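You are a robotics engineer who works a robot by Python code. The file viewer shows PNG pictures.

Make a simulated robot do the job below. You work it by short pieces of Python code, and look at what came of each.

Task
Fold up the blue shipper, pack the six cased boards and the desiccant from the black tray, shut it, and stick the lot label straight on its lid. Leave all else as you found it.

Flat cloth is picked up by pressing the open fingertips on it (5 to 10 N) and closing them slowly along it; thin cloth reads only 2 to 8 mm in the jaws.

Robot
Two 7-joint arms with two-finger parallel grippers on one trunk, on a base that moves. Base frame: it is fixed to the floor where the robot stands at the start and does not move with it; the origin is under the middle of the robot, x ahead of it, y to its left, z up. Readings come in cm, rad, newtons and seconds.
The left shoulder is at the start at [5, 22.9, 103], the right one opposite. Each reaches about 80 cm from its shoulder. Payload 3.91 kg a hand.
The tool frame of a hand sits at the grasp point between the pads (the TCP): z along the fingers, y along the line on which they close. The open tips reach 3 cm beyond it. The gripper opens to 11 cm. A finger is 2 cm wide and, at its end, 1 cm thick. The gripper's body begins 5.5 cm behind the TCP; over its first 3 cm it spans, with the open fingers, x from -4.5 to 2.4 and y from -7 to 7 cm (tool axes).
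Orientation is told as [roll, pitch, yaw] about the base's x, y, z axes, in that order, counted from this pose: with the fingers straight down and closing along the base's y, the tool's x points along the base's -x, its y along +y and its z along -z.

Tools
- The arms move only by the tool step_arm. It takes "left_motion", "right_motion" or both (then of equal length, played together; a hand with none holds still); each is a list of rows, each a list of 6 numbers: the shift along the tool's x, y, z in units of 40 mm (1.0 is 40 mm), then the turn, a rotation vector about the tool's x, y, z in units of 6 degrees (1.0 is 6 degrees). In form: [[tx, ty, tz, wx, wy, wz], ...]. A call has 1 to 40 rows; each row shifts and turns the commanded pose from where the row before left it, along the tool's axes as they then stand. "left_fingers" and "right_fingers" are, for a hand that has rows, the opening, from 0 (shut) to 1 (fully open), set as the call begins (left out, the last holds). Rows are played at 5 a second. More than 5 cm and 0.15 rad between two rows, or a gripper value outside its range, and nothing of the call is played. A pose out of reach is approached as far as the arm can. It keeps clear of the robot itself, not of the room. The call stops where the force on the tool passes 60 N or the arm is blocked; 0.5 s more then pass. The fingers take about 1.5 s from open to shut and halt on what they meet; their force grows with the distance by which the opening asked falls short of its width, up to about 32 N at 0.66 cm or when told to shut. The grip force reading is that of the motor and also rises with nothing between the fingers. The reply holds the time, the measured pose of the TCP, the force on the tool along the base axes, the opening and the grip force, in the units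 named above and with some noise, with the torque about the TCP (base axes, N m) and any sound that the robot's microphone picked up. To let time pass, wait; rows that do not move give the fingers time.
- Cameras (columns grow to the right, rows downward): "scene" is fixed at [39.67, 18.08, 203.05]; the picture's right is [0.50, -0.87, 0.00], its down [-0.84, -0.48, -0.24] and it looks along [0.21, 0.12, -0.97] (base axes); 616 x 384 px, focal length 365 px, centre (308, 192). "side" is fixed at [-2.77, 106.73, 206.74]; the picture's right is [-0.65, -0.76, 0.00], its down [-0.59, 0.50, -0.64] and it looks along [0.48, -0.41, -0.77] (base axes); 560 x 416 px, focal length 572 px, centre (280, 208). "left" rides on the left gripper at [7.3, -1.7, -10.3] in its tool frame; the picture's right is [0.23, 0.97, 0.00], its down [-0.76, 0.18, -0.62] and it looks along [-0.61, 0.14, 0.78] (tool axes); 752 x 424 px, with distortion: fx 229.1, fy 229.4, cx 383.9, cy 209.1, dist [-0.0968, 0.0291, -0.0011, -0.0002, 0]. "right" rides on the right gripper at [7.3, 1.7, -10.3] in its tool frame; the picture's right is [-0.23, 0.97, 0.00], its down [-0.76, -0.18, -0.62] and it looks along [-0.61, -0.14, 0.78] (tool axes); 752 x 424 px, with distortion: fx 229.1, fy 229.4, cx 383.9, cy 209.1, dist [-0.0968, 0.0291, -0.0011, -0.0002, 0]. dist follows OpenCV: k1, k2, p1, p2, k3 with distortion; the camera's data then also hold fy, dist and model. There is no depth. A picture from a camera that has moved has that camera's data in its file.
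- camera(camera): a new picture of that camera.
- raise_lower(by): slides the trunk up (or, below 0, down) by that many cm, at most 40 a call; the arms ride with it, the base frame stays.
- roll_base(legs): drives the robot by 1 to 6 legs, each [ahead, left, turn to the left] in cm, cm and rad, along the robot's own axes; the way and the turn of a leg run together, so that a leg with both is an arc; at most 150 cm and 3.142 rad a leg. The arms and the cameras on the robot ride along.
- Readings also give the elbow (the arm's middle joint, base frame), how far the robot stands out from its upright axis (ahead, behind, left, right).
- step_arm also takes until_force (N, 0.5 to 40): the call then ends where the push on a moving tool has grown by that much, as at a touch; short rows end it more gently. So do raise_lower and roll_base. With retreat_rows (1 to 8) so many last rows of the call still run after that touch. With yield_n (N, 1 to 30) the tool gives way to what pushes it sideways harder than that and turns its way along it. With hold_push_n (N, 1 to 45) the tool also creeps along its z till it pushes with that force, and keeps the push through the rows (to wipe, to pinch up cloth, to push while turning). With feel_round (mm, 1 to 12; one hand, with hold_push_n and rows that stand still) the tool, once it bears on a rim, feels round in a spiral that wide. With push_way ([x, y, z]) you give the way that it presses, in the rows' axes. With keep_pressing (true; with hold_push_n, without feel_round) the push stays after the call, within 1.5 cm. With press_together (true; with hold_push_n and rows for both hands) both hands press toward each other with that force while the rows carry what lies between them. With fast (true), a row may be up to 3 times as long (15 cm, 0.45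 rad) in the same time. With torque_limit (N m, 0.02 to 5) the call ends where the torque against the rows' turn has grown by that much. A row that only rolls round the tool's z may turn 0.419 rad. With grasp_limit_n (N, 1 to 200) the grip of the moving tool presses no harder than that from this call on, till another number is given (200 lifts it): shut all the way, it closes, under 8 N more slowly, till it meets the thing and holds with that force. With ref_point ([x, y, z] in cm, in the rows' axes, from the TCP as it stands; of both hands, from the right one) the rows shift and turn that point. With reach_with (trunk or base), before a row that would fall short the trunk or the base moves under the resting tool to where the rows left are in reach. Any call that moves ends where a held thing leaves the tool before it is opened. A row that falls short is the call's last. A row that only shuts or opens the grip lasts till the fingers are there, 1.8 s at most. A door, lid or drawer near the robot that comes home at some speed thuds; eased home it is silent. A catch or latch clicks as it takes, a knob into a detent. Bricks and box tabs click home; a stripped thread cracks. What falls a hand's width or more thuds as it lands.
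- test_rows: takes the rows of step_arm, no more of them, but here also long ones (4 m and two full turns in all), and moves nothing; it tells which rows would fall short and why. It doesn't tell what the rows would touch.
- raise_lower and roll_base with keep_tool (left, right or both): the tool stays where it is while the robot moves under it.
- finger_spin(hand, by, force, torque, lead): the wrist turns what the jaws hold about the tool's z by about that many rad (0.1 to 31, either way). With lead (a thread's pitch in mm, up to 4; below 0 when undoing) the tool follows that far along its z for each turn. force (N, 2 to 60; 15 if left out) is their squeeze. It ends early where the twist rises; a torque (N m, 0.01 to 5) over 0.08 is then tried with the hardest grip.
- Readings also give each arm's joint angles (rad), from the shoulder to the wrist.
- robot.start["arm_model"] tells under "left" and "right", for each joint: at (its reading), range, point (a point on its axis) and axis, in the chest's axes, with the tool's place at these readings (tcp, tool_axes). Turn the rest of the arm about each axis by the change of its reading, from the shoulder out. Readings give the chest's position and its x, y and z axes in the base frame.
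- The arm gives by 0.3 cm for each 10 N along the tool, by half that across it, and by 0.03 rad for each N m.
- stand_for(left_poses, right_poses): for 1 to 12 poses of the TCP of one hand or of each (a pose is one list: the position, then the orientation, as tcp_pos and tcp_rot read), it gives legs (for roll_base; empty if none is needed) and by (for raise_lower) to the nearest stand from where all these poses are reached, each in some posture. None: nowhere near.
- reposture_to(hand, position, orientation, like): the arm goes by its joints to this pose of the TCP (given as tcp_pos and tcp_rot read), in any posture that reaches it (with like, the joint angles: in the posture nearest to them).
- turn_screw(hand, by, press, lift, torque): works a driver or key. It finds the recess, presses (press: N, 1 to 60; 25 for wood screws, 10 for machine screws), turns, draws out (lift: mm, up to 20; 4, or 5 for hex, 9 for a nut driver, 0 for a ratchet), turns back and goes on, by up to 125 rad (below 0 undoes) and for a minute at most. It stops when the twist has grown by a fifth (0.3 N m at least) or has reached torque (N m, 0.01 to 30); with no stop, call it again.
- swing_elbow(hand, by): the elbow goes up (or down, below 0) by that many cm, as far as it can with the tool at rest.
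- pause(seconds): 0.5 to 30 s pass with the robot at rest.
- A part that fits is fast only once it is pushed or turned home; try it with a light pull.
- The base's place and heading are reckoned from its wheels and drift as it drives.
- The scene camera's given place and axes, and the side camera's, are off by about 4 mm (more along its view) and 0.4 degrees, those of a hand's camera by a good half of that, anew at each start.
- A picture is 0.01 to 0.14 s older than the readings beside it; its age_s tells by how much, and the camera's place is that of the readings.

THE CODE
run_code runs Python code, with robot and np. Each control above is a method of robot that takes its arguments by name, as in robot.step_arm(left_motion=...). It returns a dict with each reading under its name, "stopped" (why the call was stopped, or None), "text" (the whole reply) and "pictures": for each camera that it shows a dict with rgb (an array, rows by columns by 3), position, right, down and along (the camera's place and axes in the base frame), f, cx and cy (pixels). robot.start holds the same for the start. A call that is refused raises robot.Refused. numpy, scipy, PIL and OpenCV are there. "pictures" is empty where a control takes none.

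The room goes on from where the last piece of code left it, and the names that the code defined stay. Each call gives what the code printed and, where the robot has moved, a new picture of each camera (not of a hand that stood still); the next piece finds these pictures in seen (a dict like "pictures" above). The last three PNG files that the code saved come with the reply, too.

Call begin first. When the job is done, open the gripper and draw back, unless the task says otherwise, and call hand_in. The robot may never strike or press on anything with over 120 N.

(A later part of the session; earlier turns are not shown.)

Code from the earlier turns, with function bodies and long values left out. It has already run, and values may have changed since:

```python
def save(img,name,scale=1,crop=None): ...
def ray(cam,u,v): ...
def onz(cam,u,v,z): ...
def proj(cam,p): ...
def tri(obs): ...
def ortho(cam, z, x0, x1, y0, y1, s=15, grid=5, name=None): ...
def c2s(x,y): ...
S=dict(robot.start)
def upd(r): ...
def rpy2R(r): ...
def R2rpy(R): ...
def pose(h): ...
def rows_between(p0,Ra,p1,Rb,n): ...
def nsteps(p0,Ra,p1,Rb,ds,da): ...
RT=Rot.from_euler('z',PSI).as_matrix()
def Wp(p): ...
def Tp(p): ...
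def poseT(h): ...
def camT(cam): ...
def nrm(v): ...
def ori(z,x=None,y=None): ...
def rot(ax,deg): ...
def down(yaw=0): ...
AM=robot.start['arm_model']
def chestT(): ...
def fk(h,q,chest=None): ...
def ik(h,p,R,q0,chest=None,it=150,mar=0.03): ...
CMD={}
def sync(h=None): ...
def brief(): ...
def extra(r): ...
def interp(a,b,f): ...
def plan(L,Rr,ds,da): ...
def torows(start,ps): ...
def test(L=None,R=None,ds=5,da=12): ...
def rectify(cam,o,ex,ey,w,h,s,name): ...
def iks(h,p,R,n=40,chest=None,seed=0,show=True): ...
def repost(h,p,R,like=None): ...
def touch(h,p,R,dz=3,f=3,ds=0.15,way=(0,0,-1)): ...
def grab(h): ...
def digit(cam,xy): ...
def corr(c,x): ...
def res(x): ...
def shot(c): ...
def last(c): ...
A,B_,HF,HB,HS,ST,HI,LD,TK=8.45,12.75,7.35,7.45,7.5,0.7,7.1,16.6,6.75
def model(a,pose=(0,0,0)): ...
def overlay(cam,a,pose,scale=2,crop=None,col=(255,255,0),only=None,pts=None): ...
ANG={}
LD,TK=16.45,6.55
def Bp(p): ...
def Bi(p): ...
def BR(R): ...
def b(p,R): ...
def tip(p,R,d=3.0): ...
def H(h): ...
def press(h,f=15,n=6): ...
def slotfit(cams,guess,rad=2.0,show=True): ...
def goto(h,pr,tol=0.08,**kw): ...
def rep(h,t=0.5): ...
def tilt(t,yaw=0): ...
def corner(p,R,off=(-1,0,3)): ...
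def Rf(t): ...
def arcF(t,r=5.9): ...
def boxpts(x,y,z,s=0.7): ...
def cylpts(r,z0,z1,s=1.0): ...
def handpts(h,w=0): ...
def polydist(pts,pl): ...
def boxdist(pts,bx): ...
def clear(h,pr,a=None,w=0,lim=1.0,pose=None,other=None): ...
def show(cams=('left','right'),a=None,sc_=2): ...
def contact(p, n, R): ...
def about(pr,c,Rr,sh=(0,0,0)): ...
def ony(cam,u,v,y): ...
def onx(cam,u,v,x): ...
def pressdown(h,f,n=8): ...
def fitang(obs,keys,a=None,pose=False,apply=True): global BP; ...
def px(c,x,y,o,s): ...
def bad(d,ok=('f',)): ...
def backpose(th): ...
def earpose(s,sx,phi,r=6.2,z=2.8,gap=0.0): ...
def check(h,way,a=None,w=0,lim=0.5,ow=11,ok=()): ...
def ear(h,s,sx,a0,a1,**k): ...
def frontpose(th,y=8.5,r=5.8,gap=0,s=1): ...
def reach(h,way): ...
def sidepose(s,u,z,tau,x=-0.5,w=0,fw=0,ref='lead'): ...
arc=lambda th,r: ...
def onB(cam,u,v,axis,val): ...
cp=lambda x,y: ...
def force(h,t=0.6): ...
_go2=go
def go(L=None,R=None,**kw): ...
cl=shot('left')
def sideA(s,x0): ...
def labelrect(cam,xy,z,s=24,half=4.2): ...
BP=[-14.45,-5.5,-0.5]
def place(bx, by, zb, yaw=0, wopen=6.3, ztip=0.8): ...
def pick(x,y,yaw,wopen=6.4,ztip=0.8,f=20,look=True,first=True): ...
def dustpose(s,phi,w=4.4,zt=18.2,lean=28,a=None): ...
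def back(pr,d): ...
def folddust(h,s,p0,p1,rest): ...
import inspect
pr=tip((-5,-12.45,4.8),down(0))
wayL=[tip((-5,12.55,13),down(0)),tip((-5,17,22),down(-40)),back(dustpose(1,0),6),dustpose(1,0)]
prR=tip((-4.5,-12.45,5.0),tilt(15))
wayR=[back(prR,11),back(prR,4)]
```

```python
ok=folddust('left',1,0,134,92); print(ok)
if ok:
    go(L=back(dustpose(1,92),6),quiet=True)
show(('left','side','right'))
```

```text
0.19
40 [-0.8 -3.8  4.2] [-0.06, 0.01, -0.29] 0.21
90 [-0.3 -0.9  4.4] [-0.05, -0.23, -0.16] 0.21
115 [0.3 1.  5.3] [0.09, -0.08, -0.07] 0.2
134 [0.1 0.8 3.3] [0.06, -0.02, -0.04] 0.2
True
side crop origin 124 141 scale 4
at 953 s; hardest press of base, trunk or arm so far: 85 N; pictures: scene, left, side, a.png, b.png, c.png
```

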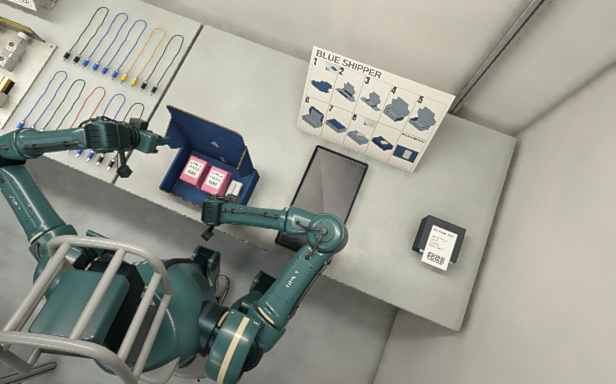

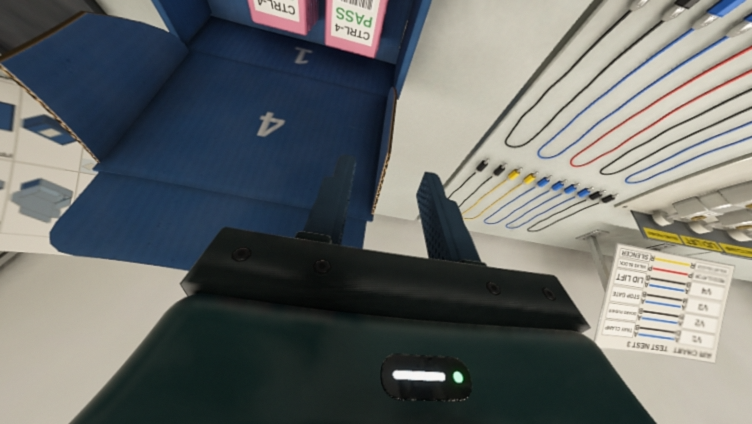

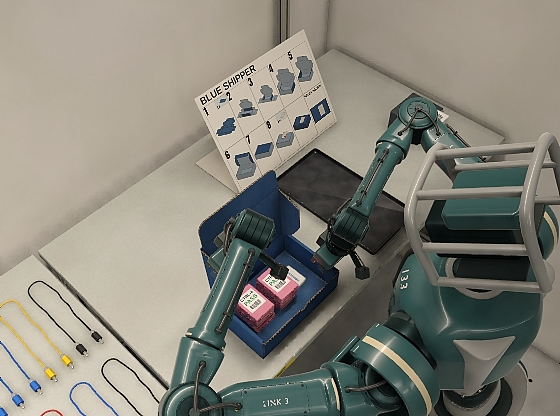

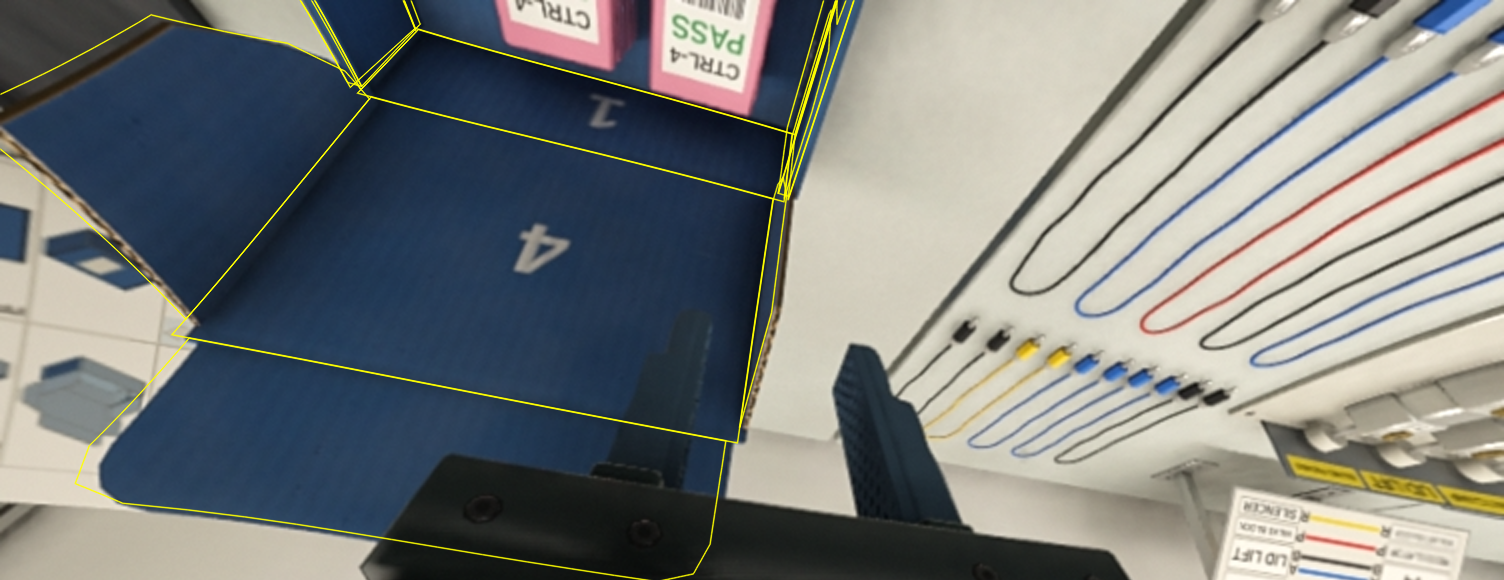

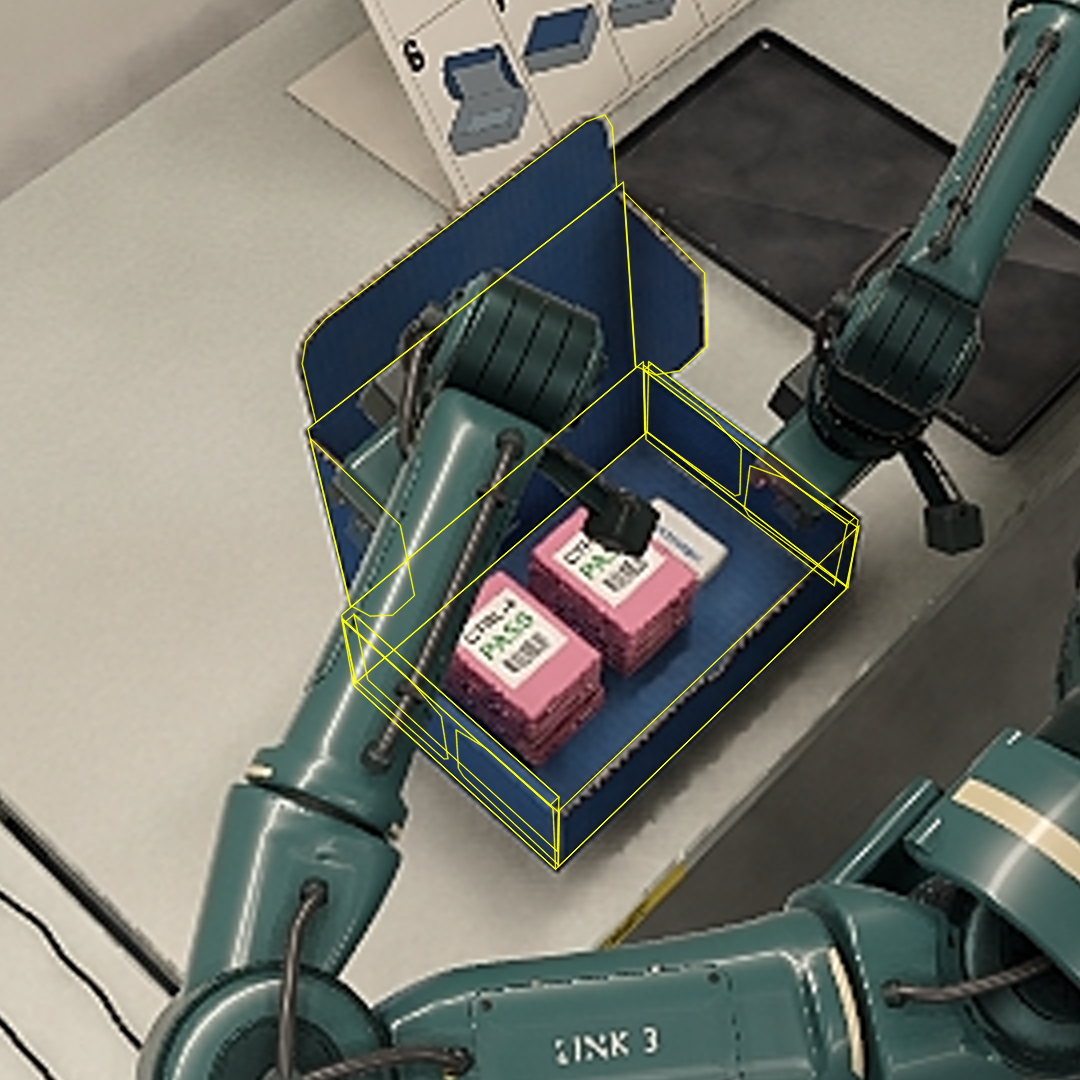

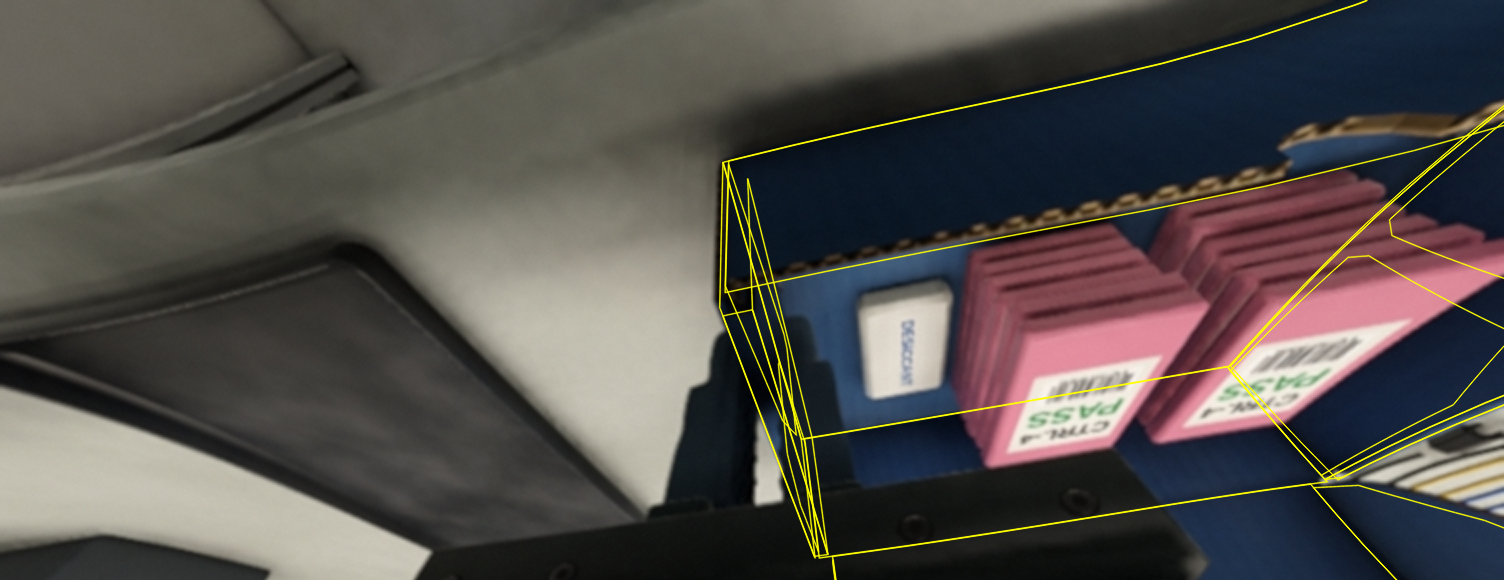

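```python
X2=A+HB+LD
def tuckpose(s,lid,phi,d=4.0,dep=2.2,skew=0,a=None,pose=None):
    aa={**ANG,**(a or {}),'lid':lid,'T':phi}; M=model(aa,pose or BP)[1]['T']
    p=(M@np.array([X2+d,s*(11.3-dep),0,1]))[:3]; u=M[:3,0]; t=np.radians(skew)
    R=ori(-s*M[:3,1]*np.cos(t)+u*np.sin(t),x=-u); return (p-3*R[:,2],R)
def tucktip(lid,phi):
    M=model({**ANG,'lid':lid,'T':phi},BP)[1]['T']; return np.round(Bi((M@np.array([X2+TK,0,0,1]))[:3]),2)
for lid,phi in((-2,0),(30,50),(60,95),(66,101),(69,101),(71,101),(72,100),(73,99),(74,98)):
    print(lid,phi,tucktip(lid,phi),np.round(tuckpose(-1,lid,phi)[0],1),clear('right',tuckpose(-1,lid,phi),{'lid':lid,'T':phi},0.3,0.8))
for h in('left','right'): print([np.round(j['range'],2).tolist() for j in robot.start['arm_model'][h]['joints']] if 'joints' in robot.start['arm_model'][h] else robot.start['arm_model'][h].keys())
```

```text
-2 0 [10.31 -0.   30.54] [ -4.4 -17.7  28. ] {'f+/T': -0.0, 'f-/T': -0.0}
30 50 [-5.42  0.   23.48] [-17.5 -17.6  23. ] {'f+/T': -0.0, 'f-/T': 0.0}
60 95 [-8.21  0.   10.48] [-21.6 -17.5  12.7] {'f+/T': -0.0, 'f+/DR': 0.2, 'f-/T': 0.0}
66 101 [-7.77  0.    8.48] [-21.7 -17.5  10.9] {'f+/T': -0.0, 'f+/DR': -0.0, 'f-/T': -0.0}
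69 101 [-7.79 -0.    7.62] [-21.8 -17.5  10.1] {'f+/T': -0.0, 'f+/DR': -0.0, 'f-/T': -0.0}
71 101 [-7.78  0.    7.04] [-21.9 -17.5   9.6] {'f+/T': -0.0, 'f+/R': 0.5, 'f+/Rs': 0.5, 'f+/Ri': 0.5, 'f+/DR': -0.0, 'f-/T': -0.0, 'f-/R': 0.8, 'f-/Rs': 0.8, 'f-/Ri': 0.8, 'wrist/tray': 1.1}
72 100 [-7.89  0.    6.77] [-22.  -17.5   9.3] {'f+/T': -0.0, 'f+/FR': 0.7, 'f+/R': 0.2, 'f+/Rs': 0.2, 'f+/Ri': 0.2, 'f+/DR': 0.0, 'f-/T': 0.0, 'f-/R': 0.5, 'f-/Rs': 0.5, 'f-/Ri': 0.5, 'wrist/tray': 0.8}
73 99 [-7.98  0.    6.5 ] [-22.1 -17.5   9. ] {'f+/T': -0.0, 'f+/FR': 0.5, 'f+/R': -0.0, 'f+/Rs': -0.0, 'f+/Ri': -0.0, 'f+/DR': 0.0, 'f-/F': 0.5, 'f-/T': -0.0, 'f-/FR': 0.7, 'f-/R': 0.3, 'f-/Rs': 0.3, 'f-/Ri': 0.3, 'wrist/tray': 0.5}
74 98 [-8.07  0.    6.23] [-22.2 -17.5   8.7] {'f+/T': -0.0, 'f+/FR': 0.3, 'f+/R': -0.1, 'f+/Rs': -0.1, 'f+/Ri': -0.1, 'f+/DR': 0.1, 'f-/F': 0.3, 'f-/T': 0.0, 'f-/FR': 0.5, 'f-/R': -0.0, 'f-/Rs': -0.0, 'f-/Ri': -0.0, 'wrist/tray': 0.2}
dict_keys(['at', 'range', 'point', 'axis', 'slides', 'tcp', 'tool_axes'])
dict_keys(['at', 'range', 'point', 'axis', 'slides', 'tcp', 'tool_axes'])
at 953 s; hardest press of base, trunk or arm so far: 85 N; pictures: none, as the robot has not moved
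```

```python
PATH=[(-2,0),(5,15),(12,30),(20,45),(30,60),(40,75),(50,88),(60,96),(66,99),(71,100)]
def armpath(h,poses,q0):
    q=q0; out=[]; rg=np.array(AM[h]['range'])
    for pr in poses:
        q,e,pts=ik(h,pr[0],pr[1],q); out.append((e,float(np.min(np.minimum(q-rg[:,0],rg[:,1]-q))),q,pts[3]))
    return out
for h,s in(('right',-1),('left',1)):
    poses=[tuckpose(s,l,p,d=3.7,dep=2.3,skew=10) for l,p in PATH]
    sols=iks(h,*poses[0],n=50,show=False); res=[]
    for m,q,pts in sols:
        o=armpath(h,poses,q); res.append((max(x[0] for x in o)<3e-3,min(x[1] for x in o),o))
    res.sort(key=lambda a:(-a[0],-a[1])); print(h,len(sols),sum(r[0] for r in res))
    for okk,m,o in res[:5]:
        print(okk,round(m,2),np.round(o[0][2],2),np.round(o[0][3]),'->',np.round(o[-1][2],2),np.round(o[-1][3]))
print(np.round(S['right_joint_angles'],2) if 'right_joint_angles' in S else [k for k in S])
```

```text
Traceback (most recent call last):
  File "code89", line 12, in <module>
    res.sort(key=lambda a:(-a[0],-a[1])); print(h,len(sols),sum(r[0] for r in res))
    ~~~~~~~~^^^^^^^^^^^^^^^^^^^^^^^^^^^^
  File "code89", line 12, in <lambda>
    res.sort(key=lambda a:(-a[0],-a[1])); print(h,len(sols),sum(r[0] for r in res))
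                           ^^^^^
TypeError: The numpy boolean negative, the `-` operator, is not supported, use the `~` operator or the logical_not function instead.
at 953 s; hardest press of base, trunk or arm so far: 85 N; pictures: none, as the robot has not moved
```

```python
def study(h,poses,n=50,k=5):
    sols=iks(h,*poses[0],n=n,show=False); res=[]
    for m,q,pts in sols:
        o=armpath(h,poses,q); res.append((int(max(x[0] for x in o)<3e-3),min(x[1] for x in o),o))
    res.sort(key=lambda a:(-a[0],-a[1])); print(h,len(sols),sum(r[0] for r in res))
    for okk,m,o in res[:k]:
        print(okk,round(m,2),np.round(o[0][2],2),np.round(o[0][3]),'->',np.round(o[-1][2],2),np.round(o[-1][3]))
    return res
for h,s in(('right',-1),('left',1)):
    study(h,[tuckpose(s,l,p,d=3.7,dep=2.3,skew=10) for l,p in PATH])
print([k for k in S])
```

```text
right 29 8
1 0.35 [ 1.44  0.73 -1.55  1.62  0.25  0.7   1.33] [-25. -58.  26.] -> [ 0.76  0.93 -1.22  2.16 -0.91  0.47 -1.07] [-35. -63.  15.]
1 0.35 [ 1.46  0.73 -1.58  1.62  0.28  0.71  1.3 ] [-25. -58.  26.] -> [ 0.78  0.94 -1.25  2.16 -0.88  0.46 -1.09] [-35. -63.  16.]
1 0.35 [ 1.47  0.73 -1.59  1.62  0.3   0.71  1.29] [-25. -58.  27.] -> [ 0.79  0.94 -1.26  2.16 -0.87  0.46 -1.1 ] [-35. -63.  16.]
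1 0.35 [ 1.73  0.69 -1.96  1.62  0.69  0.81  1.03] [-25. -57.  32.] -> [ 1.09  0.96 -1.6   2.16 -0.44  0.35 -1.46] [-32. -63.  20.]
1 0.35 [ 1.71  0.7  -1.93  1.62  0.65  0.8   1.05] [-25. -57.  32.] -> [ 1.06  0.96 -1.57  2.16 -0.49  0.35 -1.43] [-33. -63.  20.]
left 25 11
1 0.56 [ 1.1   1.03 -1.05  1.41 -0.09  1.25  1.66] [-33.  32.  22.] -> [ 0.15  1.39 -0.55  1.95 -0.37  1.09 -1.62] [-47.  37.  23.]
1 0.56 [ 1.27  1.06 -1.3   1.41  0.05  1.24  1.56] [-33.  33.  25.] -> [ 0.58  1.45 -1.04  1.95 -0.27  1.06 -1.72] [-46.  37.  25.]
1 0.56 [ 1.35  1.07 -1.41  1.41  0.1   1.25  1.52] [-33.  33.  26.] -> [ 0.72  1.46 -1.2   1.95 -0.24  1.06 -1.74] [-45.  37.  26.]
1 0.56 [ 1.54  1.07 -1.69  1.41  0.24  1.26  1.42] [-33.  33.  28.] -> [ 1.03  1.47 -1.52  1.95 -0.2   1.05 -1.78] [-45.  37.  27.]
1 0.56 [ 1.61  1.06 -1.8   1.41  0.3   1.27  1.38] [-33.  33.  29.] -> [ 1.13  1.47 -1.64  1.95 -0.19  1.05 -1.79] [-45.  37.  27.]
['stopped', 'text', 't', 'left_tcp_pos', 'left_tcp_rot', 'left_ft_force', 'left_moment', 'left_grip_width', 'left_grip_force', 'left_joint angles', 'left_elbow', 'right_tcp_pos', 'right_tcp_rot', 'right_ft_force', 'right_moment', 'right_grip_width', 'right_grip_force', 'right_joint angles', 'right_elbow', 'trunk travel left (down, up)', 'robot x, y, heading', 'stands out', 'chest position', 'chest axes', 'pictures', 'arm_model', "right joints allow a turn about the tool's z of", 'the right forearm leant on something, up to 91 N', 'hardest press of base, trunk or arm so far', 'stops so far', 'stopped in row 4 (right hand)', 'left hand out of reach, approached as far as the arm can', "left joints allow a turn about the tool's z of", 'stopped in row 12 (right hand)', 'left_mean force', 'right_mean force', 'stopped in row 10 (right hand)', 'stopped in row 11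 (right hand)', 'right hand out of reach, approached as far as the arm can', 'left_still pressing with', 'stopped in row 9 (right hand)', 'stopped in row 16 (right hand)', 'stopped in row 5 (left hand)', 'right_still pressing with', 'stopped in row 4 (left hand)', 'heard', 'stopped in row 13 (right hand)', 'stopped in row 6 (right hand)']
at 953 s; hardest press of base, trunk or arm so far: 85 N; pictures: none, as the robot has not moved
```

```python
TP=lambda l,p,**k: tuckpose(1,l,p,**{**dict(d=3.7,dep=2.3,skew=10),**k})
PATH=[(-2,0),(8,10),(18,21),(28,33),(38,48),(46,64),(53,80),(59,92),(63,97),(66,99),(71,100)]
p0=CMD['left']
w1=(p0[0]+[-1,8,3],p0[1])
wayL=[w1,back(TP(-2,0),8),back(TP(-2,0),4)]
check('left',wayL+[TP(-2,0)],w=4); print(reach('left',wayL+[TP(l,p) for l,p in PATH]))
for l,p in PATH[-4:]: print(l,p,tucktip(l,p),clear('left',TP(l,p),{'lid':l,'T':p},0.3,0.8))
if reach('left',wayL):
    go(L=wayL,lf=0.36)
    show(('left','side'))
```

```text
check {}
left hand would fall short: row 27, 28, 29, 30, 31, 32 (row 27: joint 6, 7 at its end (1 is at the shoulder); short by 0.9 cm and 0.105 rad; another posture of the arm reaches the last pose; with reach_with the robot looks for a place from which the rows are in reach)
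False
59 92 [-8.46  0.   10.94] {'f+/T': -0.0, 'f-/T': -0.0, 'f-/DL': -0.1}
63 97 [-8.13 -0.    9.5 ] {'f+/T': -0.0, 'f-/T': -0.0, 'f-/DL': -0.1}
66 99 [-7.99  0.    8.54] {'f+/T': -0.0, 'f-/T': -0.0, 'f-/DL': -0.1}
71 100 [-7.9   0.    7.06] {'f+/T': -0.0, 'f-/T': -0.0, 'f-/DL': -0.1}
t=958.3 stop=None
 l p=[-4.25, 10.31, 26.49] z=[0.0, -0.99, 0.17] x=[-0.07, -0.17, -0.98] F=[-0.3, 0.1, 1.0] w=3.96 g=0.0 elb=[-34.0, 30.0, 16.0] q=[0.8, 0.86, -0.45, 1.32, 2.68, -1.43, -1.23]
 r p=[-19.77, -17.69, 7.9] z=[0.26, -0.0, -0.97] x=[-0.97, 0.0, -0.26] F=[0.6, -1.1, 0.6] w=0.91 g=32.3 elb=[-20.0, -46.0, 34.0] q=[1.73, 0.32, -1.81, 2.14, 1.34, -1.4, 1.86]
side crop origin 124 141 scale 4
at 958 s; hardest press of base, trunk or arm so far: 85 N; pictures: scene, left, side, a.png, b.png
```

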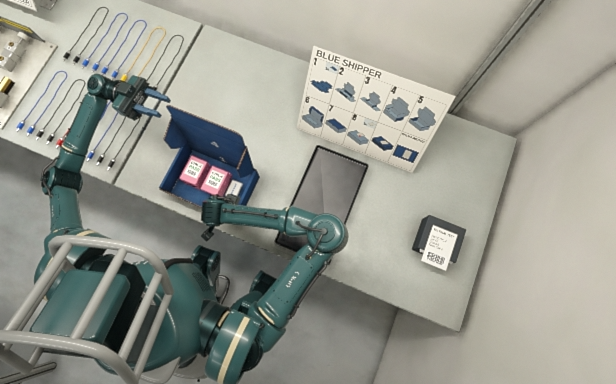

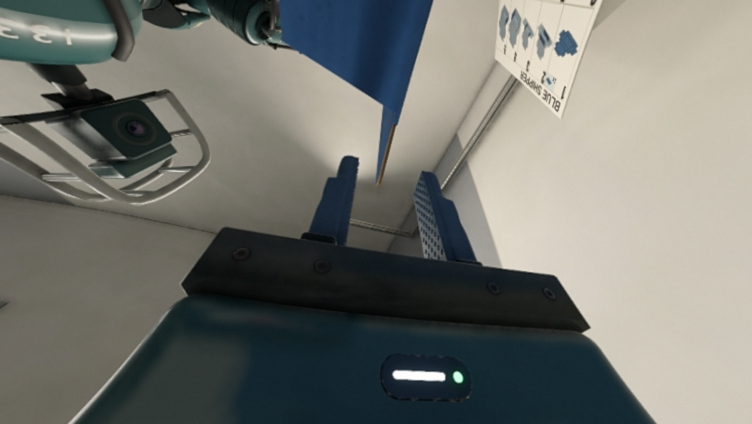

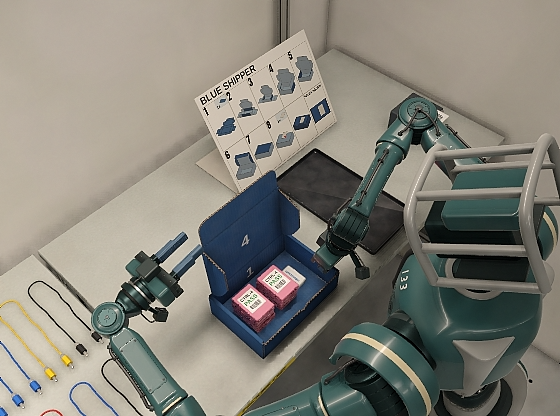

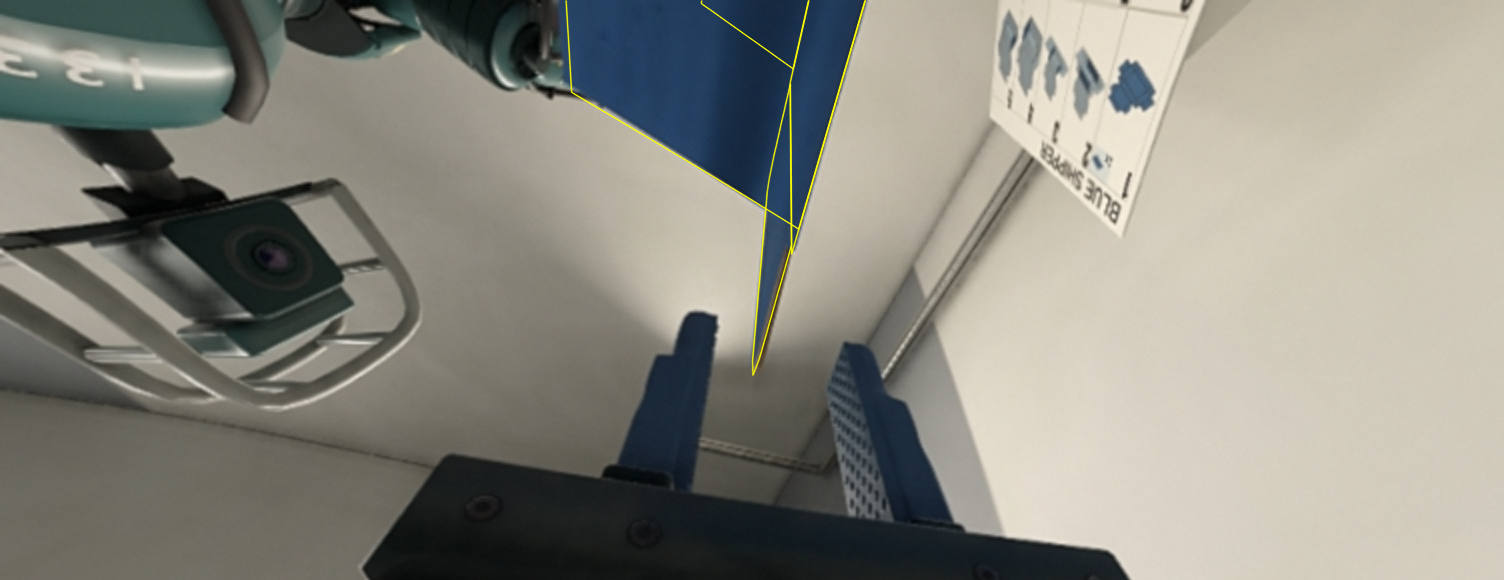

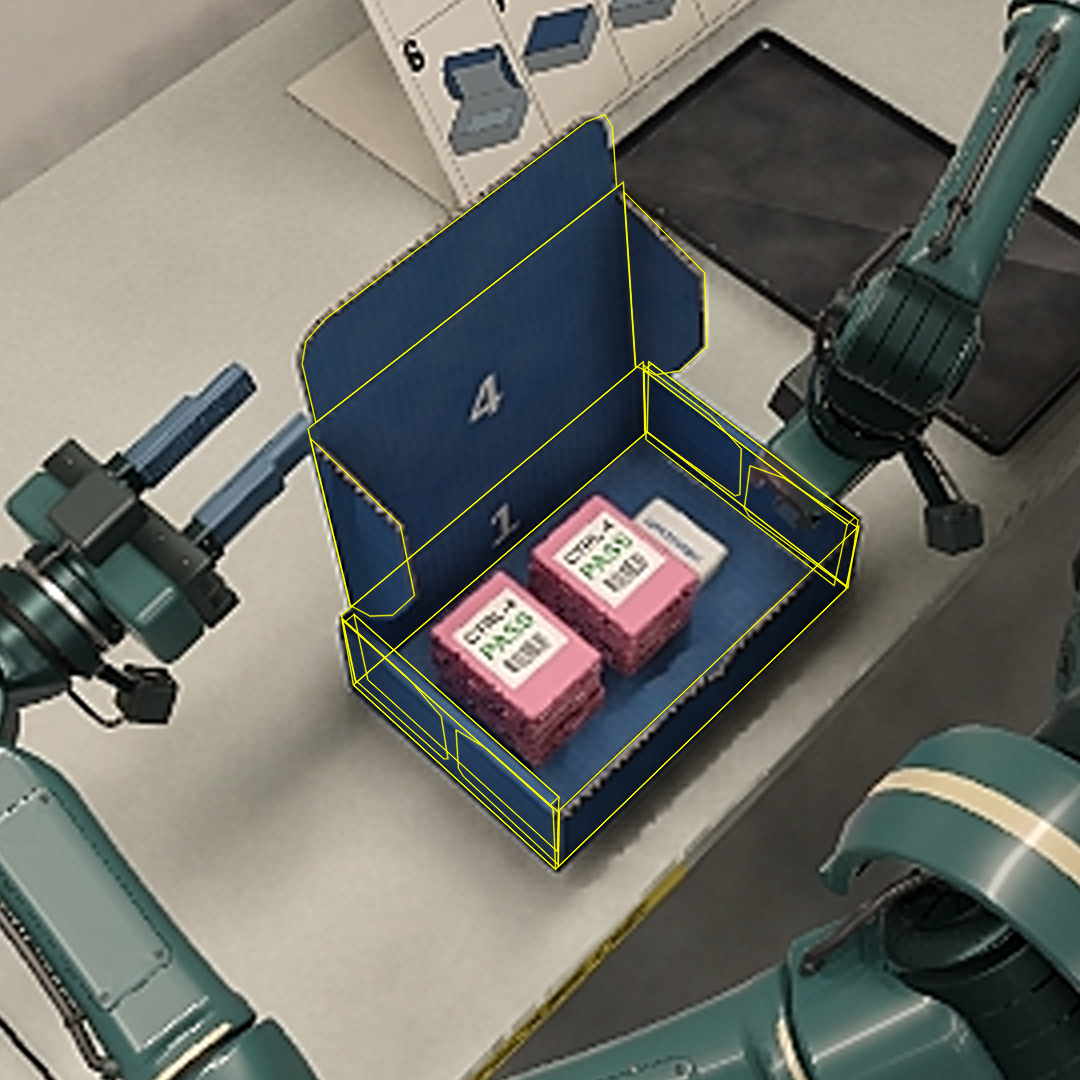

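```python
p,R=poseT('left')
def intool(cam,u,v,x=1.0):
    c,d=ray(cam,u,v); c=R.T@(c-p); d=R.T@d; return np.round(c+d*(x-c[0])/d[0],2)
for n,(u,v) in dict(tip_in=(716,317),tip_out=(682,320),step_in=(674,355),step_out=(656,355),low_out=(619,463),low_in=(694,470),r_tip_out=(864,345),r_step_in=(886,396),r_step_out=(905,402),r_low=(948,515),r_tip_in=(845,343)).items():
    print(n,intool(cl,u/2,v/2))
save(cl['rgb'],'a.png',6,(290,140,500,280))
q0=np.array(S['left_joint angles'])
qa=np.array([1.55,1.15,-1.3,1.35,2.6,-0.35,-1.2]); qb=np.array([1.55,1.15,-1.3,1.35,0.0,0.35,1.5])
for q in (q0,qa,(qa+qb)/2,qb):
    pp,RR,pts,_=fk('left',q); print(np.round(pp,1),np.round(RR[:,2],2),np.round(RR[:,0],2),np.round(pts[3]),np.round(pts[5]))
```

```text
tip_in [ 1.   -1.86  2.72]
tip_out [ 1.   -2.81  2.09]
step_in [ 1.   -2.73  0.13]
step_out [ 1.   -3.17 -0.03]
low_out [ 1.   -3.14 -3.94]
low_in [ 1.   -1.74 -3.8 ]
r_tip_out [1.   2.97 2.93]
r_step_in [1.   3.11 0.15]
r_step_out [1.   3.65 0.03]
r_low [ 1.    3.61 -3.97]
r_tip_in [1.   2.29 2.78]
[-4.1 10.3 26.5] [ 0.   -0.99  0.17] [-0.07 -0.17 -0.98] [-33.  30.  16.] [-4. 29. 23.]
[10.6 21.8 37.7] [ 0.87 -0.48  0.07] [ 0.14  0.1  -0.99] [-35.  34.  29.] [-6. 31. 36.]
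[12.1 27.4 40.9] [ 0.95 -0.18  0.24] [ 0.25  0.01 -0.97] [-35.  34.  29.] [-6. 31. 36.]
[ 9.6 21.3 41. ] [ 0.82 -0.51  0.25] [ 0.26 -0.05 -0.96] [-35.  34.  29.] [-6. 31. 36.]
at 958 s; hardest press of base, trunk or arm so far: 85 N; pictures: a.png
```

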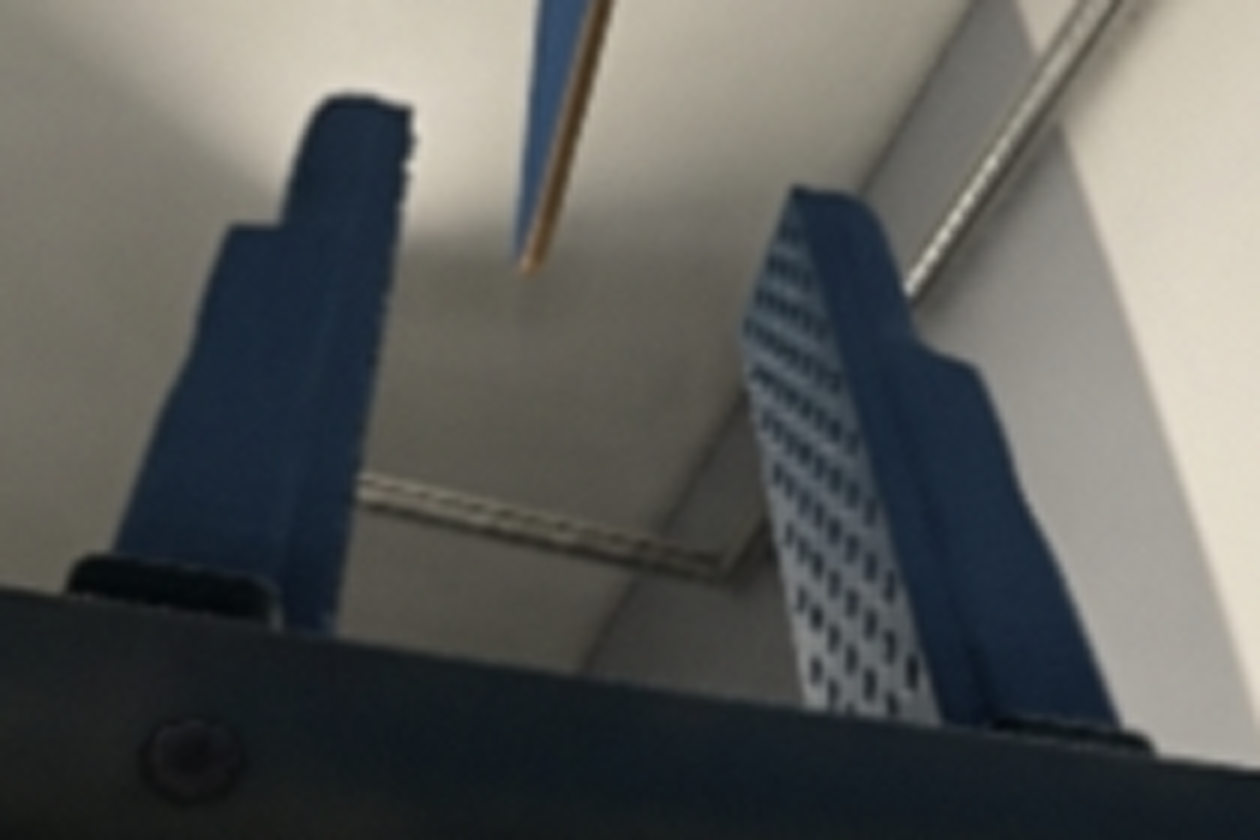

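```python
TP=lambda l,p,**k: tuckpose(1,l,p,**{**dict(d=3.7,dep=1.8,skew=10),**k})
pa=fk('left',qa)[:2]; pb=fk('left',qb)[:2]
w=[(CMD['left'][0]+[0,5,6],CMD['left'][1]),pa]
check('left',w,w=4)
if reach('left',w):
    go(L=w)
    repost('left',pb[0],pb[1],like=qb)
    wayL=[(TP(-2,0)[0]+[2,12,7],TP(-2,0)[1]),back(TP(-2,0),4)]
    check('left',wayL,w=4)
    print(reach('left',wayL+[TP(l,p) for l,p in PATH]))
```

```text
check {}
t=961.8 stop=None
 l p=[10.49, 22.01, 37.99] z=[0.88, -0.48, 0.07] x=[0.14, 0.11, -0.99] F=[0.5, 0.6, 0.3] w=3.96 g=0.1 elb=[-32.0, 31.0, 21.0] q=[1.05, 0.93, -0.43, 1.35, 1.79, -0.64, -0.77]
 r p=[-19.78, -17.69, 7.9] z=[0.26, -0.0, -0.97] x=[-0.97, 0.0, -0.26] F=[0.8, -0.6, -0.2] w=0.91 g=32.1 elb=[-20.0, -47.0, 33.0] q=[1.73, 0.31, -1.81, 2.14, 1.34, -1.4, 1.86]
t=964.9 stop=None
 l p=[9.7, 21.24, 41.06] z=[0.83, -0.5, 0.25] x=[0.26, -0.05, -0.96] F=[0.1, 0.5, -0.2] w=3.96 g=0.1 elb=[-35.0, 34.0, 29.0] q=[1.58, 1.15, -1.33, 1.35, 0.04, 0.35, 1.47]
 r p=[-19.76, -17.69, 7.9] z=[0.26, 0.0, -0.97] x=[-0.97, -0.0, -0.26] F=[1.3, -0.4, 0.6] w=0.91 g=32.0 elb=[-20.0, -47.0, 33.0] q=[1.74, 0.32, -1.8, 2.15, 1.35, -1.4, 1.86]
check {}
True
at 965 s; hardest press of base, trunk or arm so far: 85 N; pictures: scene, left, side
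```

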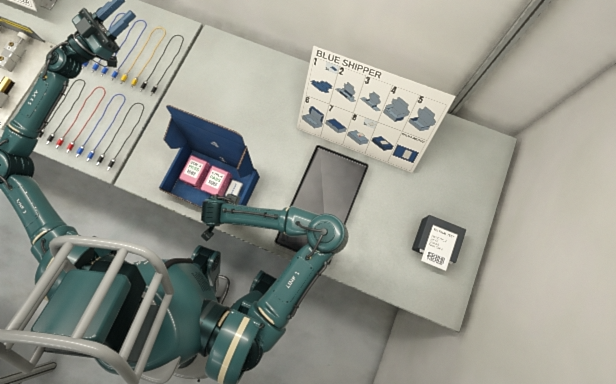

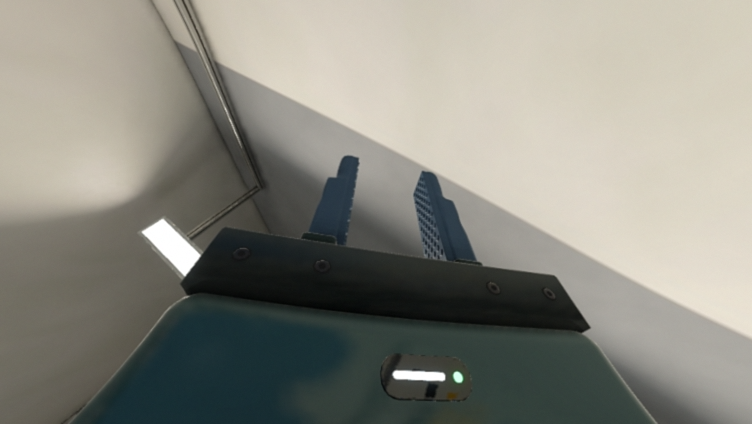

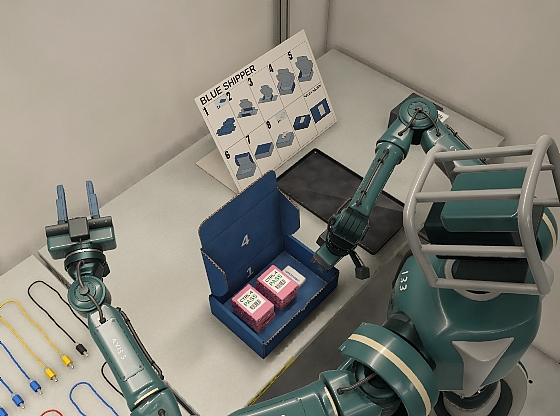

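```python
go(L=wayL,quiet=True)
go(R=CMD['right'],rf=0.27,hold=4,quiet=True)
WATCH=tip((-10,-22,14),down(50))
wayR=[back(prR,7),WATCH]
check('right',wayR,w=3)
if reach('right',wayR): go(R=wayR,quiet=True)
goto('left',TP(-2,0),ds=1,until_force=3); brief()
show(('left','right'))
```

```text
check {}
t=975.3 stop=None
 l p=[-4.27, 6.82, 27.28] z=[0.0, -0.98, 0.18] x=[-0.07, -0.18, -0.98] F=[0.1, 0.3, 0.6] w=3.96 g=0.0 elb=[-33.0, 33.0, 26.0] q=[1.37, 1.08, -1.45, 1.41, 0.13, 1.25, 1.51]
 r p=[-24.49, -27.24, 17.0] z=[-0.0, 0.0, -1.0] x=[-0.65, -0.76, -0.0] F=[0.3, -0.2, 0.2] w=2.97 g=0.1 elb=[-25.0, -57.0, 35.0] q=[1.8, 0.7, -1.54, 2.31, 1.83, -1.58, 0.74]
at 975 s; hardest press of base, trunk or arm so far: 85 N; pictures: scene, right, left, side, a.png, b.png
```

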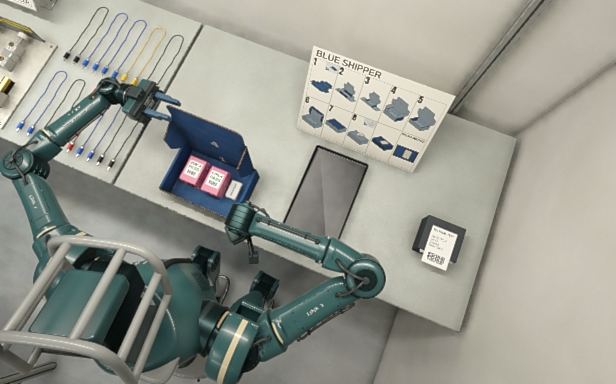

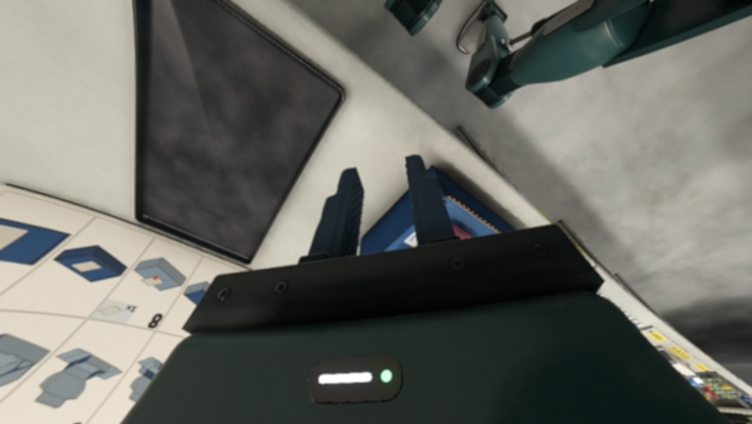

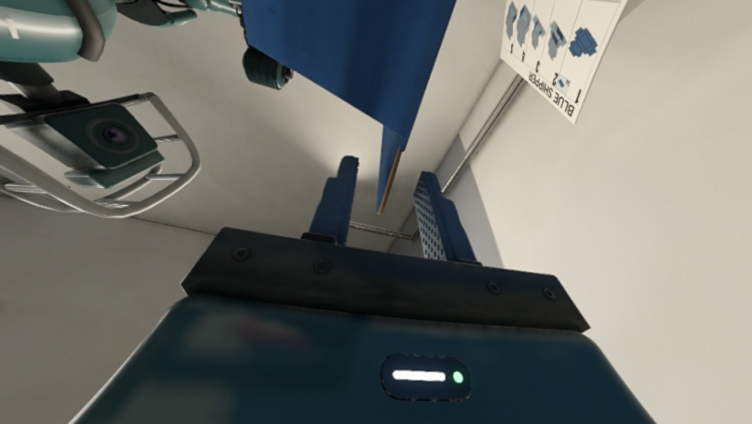

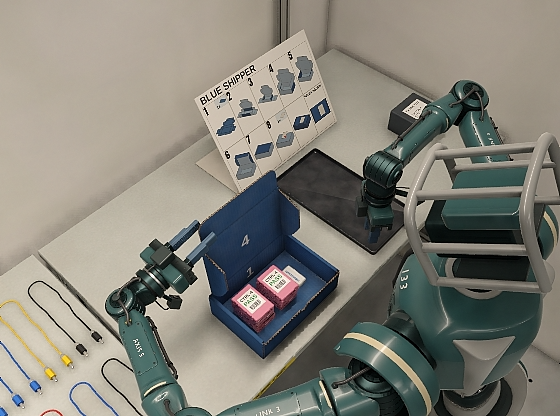

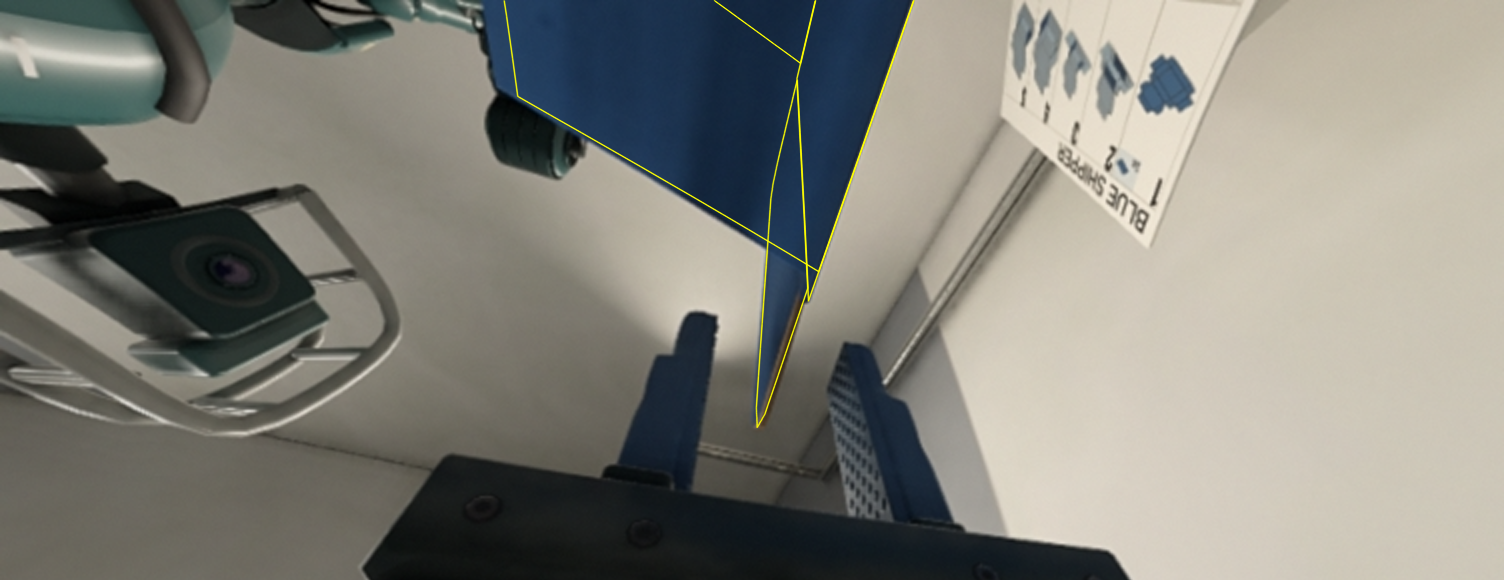

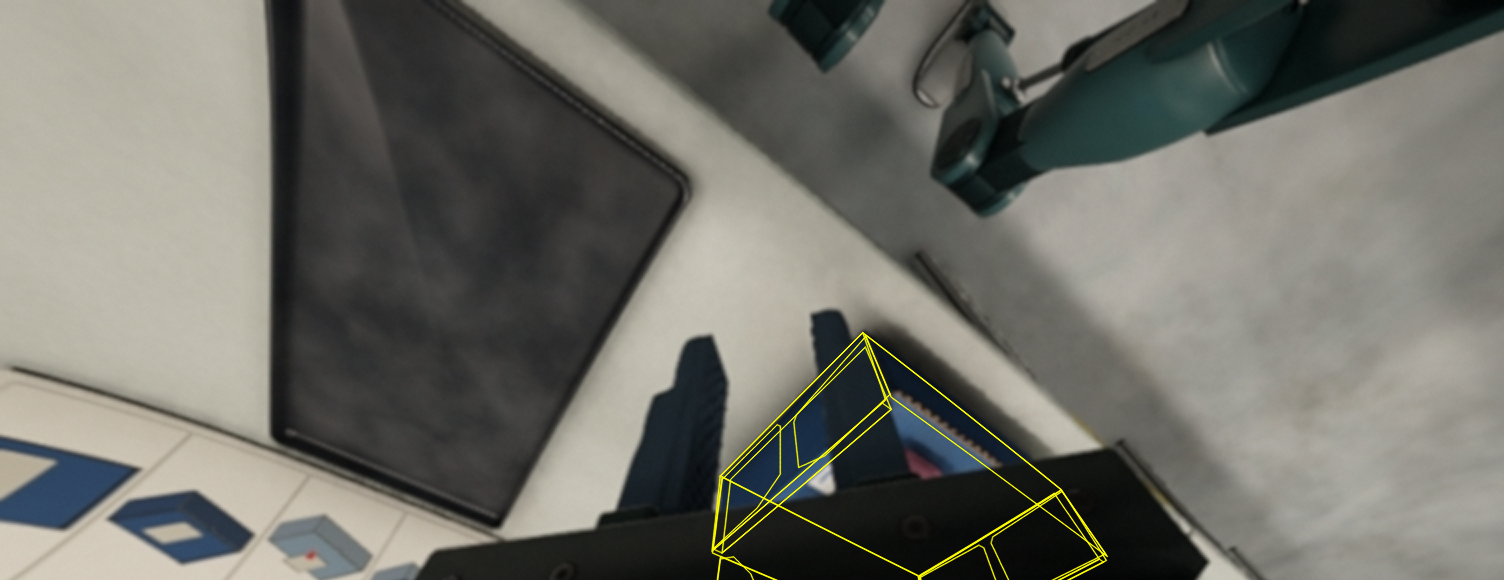

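```python
for yw in (90,80,70):
    WATCH=tip((-9,-22,18),tilt(45,yw))
    if reach('right',[WATCH]): break
check('right',[WATCH],w=3)
go(R=WATCH,rf=0,quiet=True)
go(L=CMD['left'],lf=0,hold=6,quiet=True); print(S['left_grip_width']); rep('left')
def rolltuck(seg):
    r=go(L=[TP(l,p) for l,p in seg],ds=0.8,da=4,quiet=True); F=force('left',0.6)
    ANG['lid'],ANG['T']=seg[-1]; print(seg[-1],'F',np.round(F,1),'M',np.round(np.array(S['left_moment'])@RT,2),S['left_grip_width'],r['stopped'],r['short'])
    return (not r['stopped']) and (not r['short']) and np.linalg.norm(F)<12
for sg in (PATH[1:2],PATH[2:4],PATH[4:6]):
    if not rolltuck(sg): break
show(('left','right','side'))
```

```text
check {}
0.18
  tip [10.12  9.46 27.8 ] F [-0.7 -0.5  0.3]
(8, 10) F [-0.4  0.7  3.5] M [ 0.01  0.19 -0.02] 0.18 None False
(28, 33) F [-2.8  1.2  2.4] M [ 0.04  0.24 -0.02] 0.19 None False
(46, 64) F [-0.3  0.4  1.1] M [ 0.23  0.18 -0.02] 0.19 None False
side crop origin 124 141 scale 4
at 990 s; hardest press of base, trunk or arm so far: 85 N; pictures: scene, right, left, side, a.png, b.png, c.png
```

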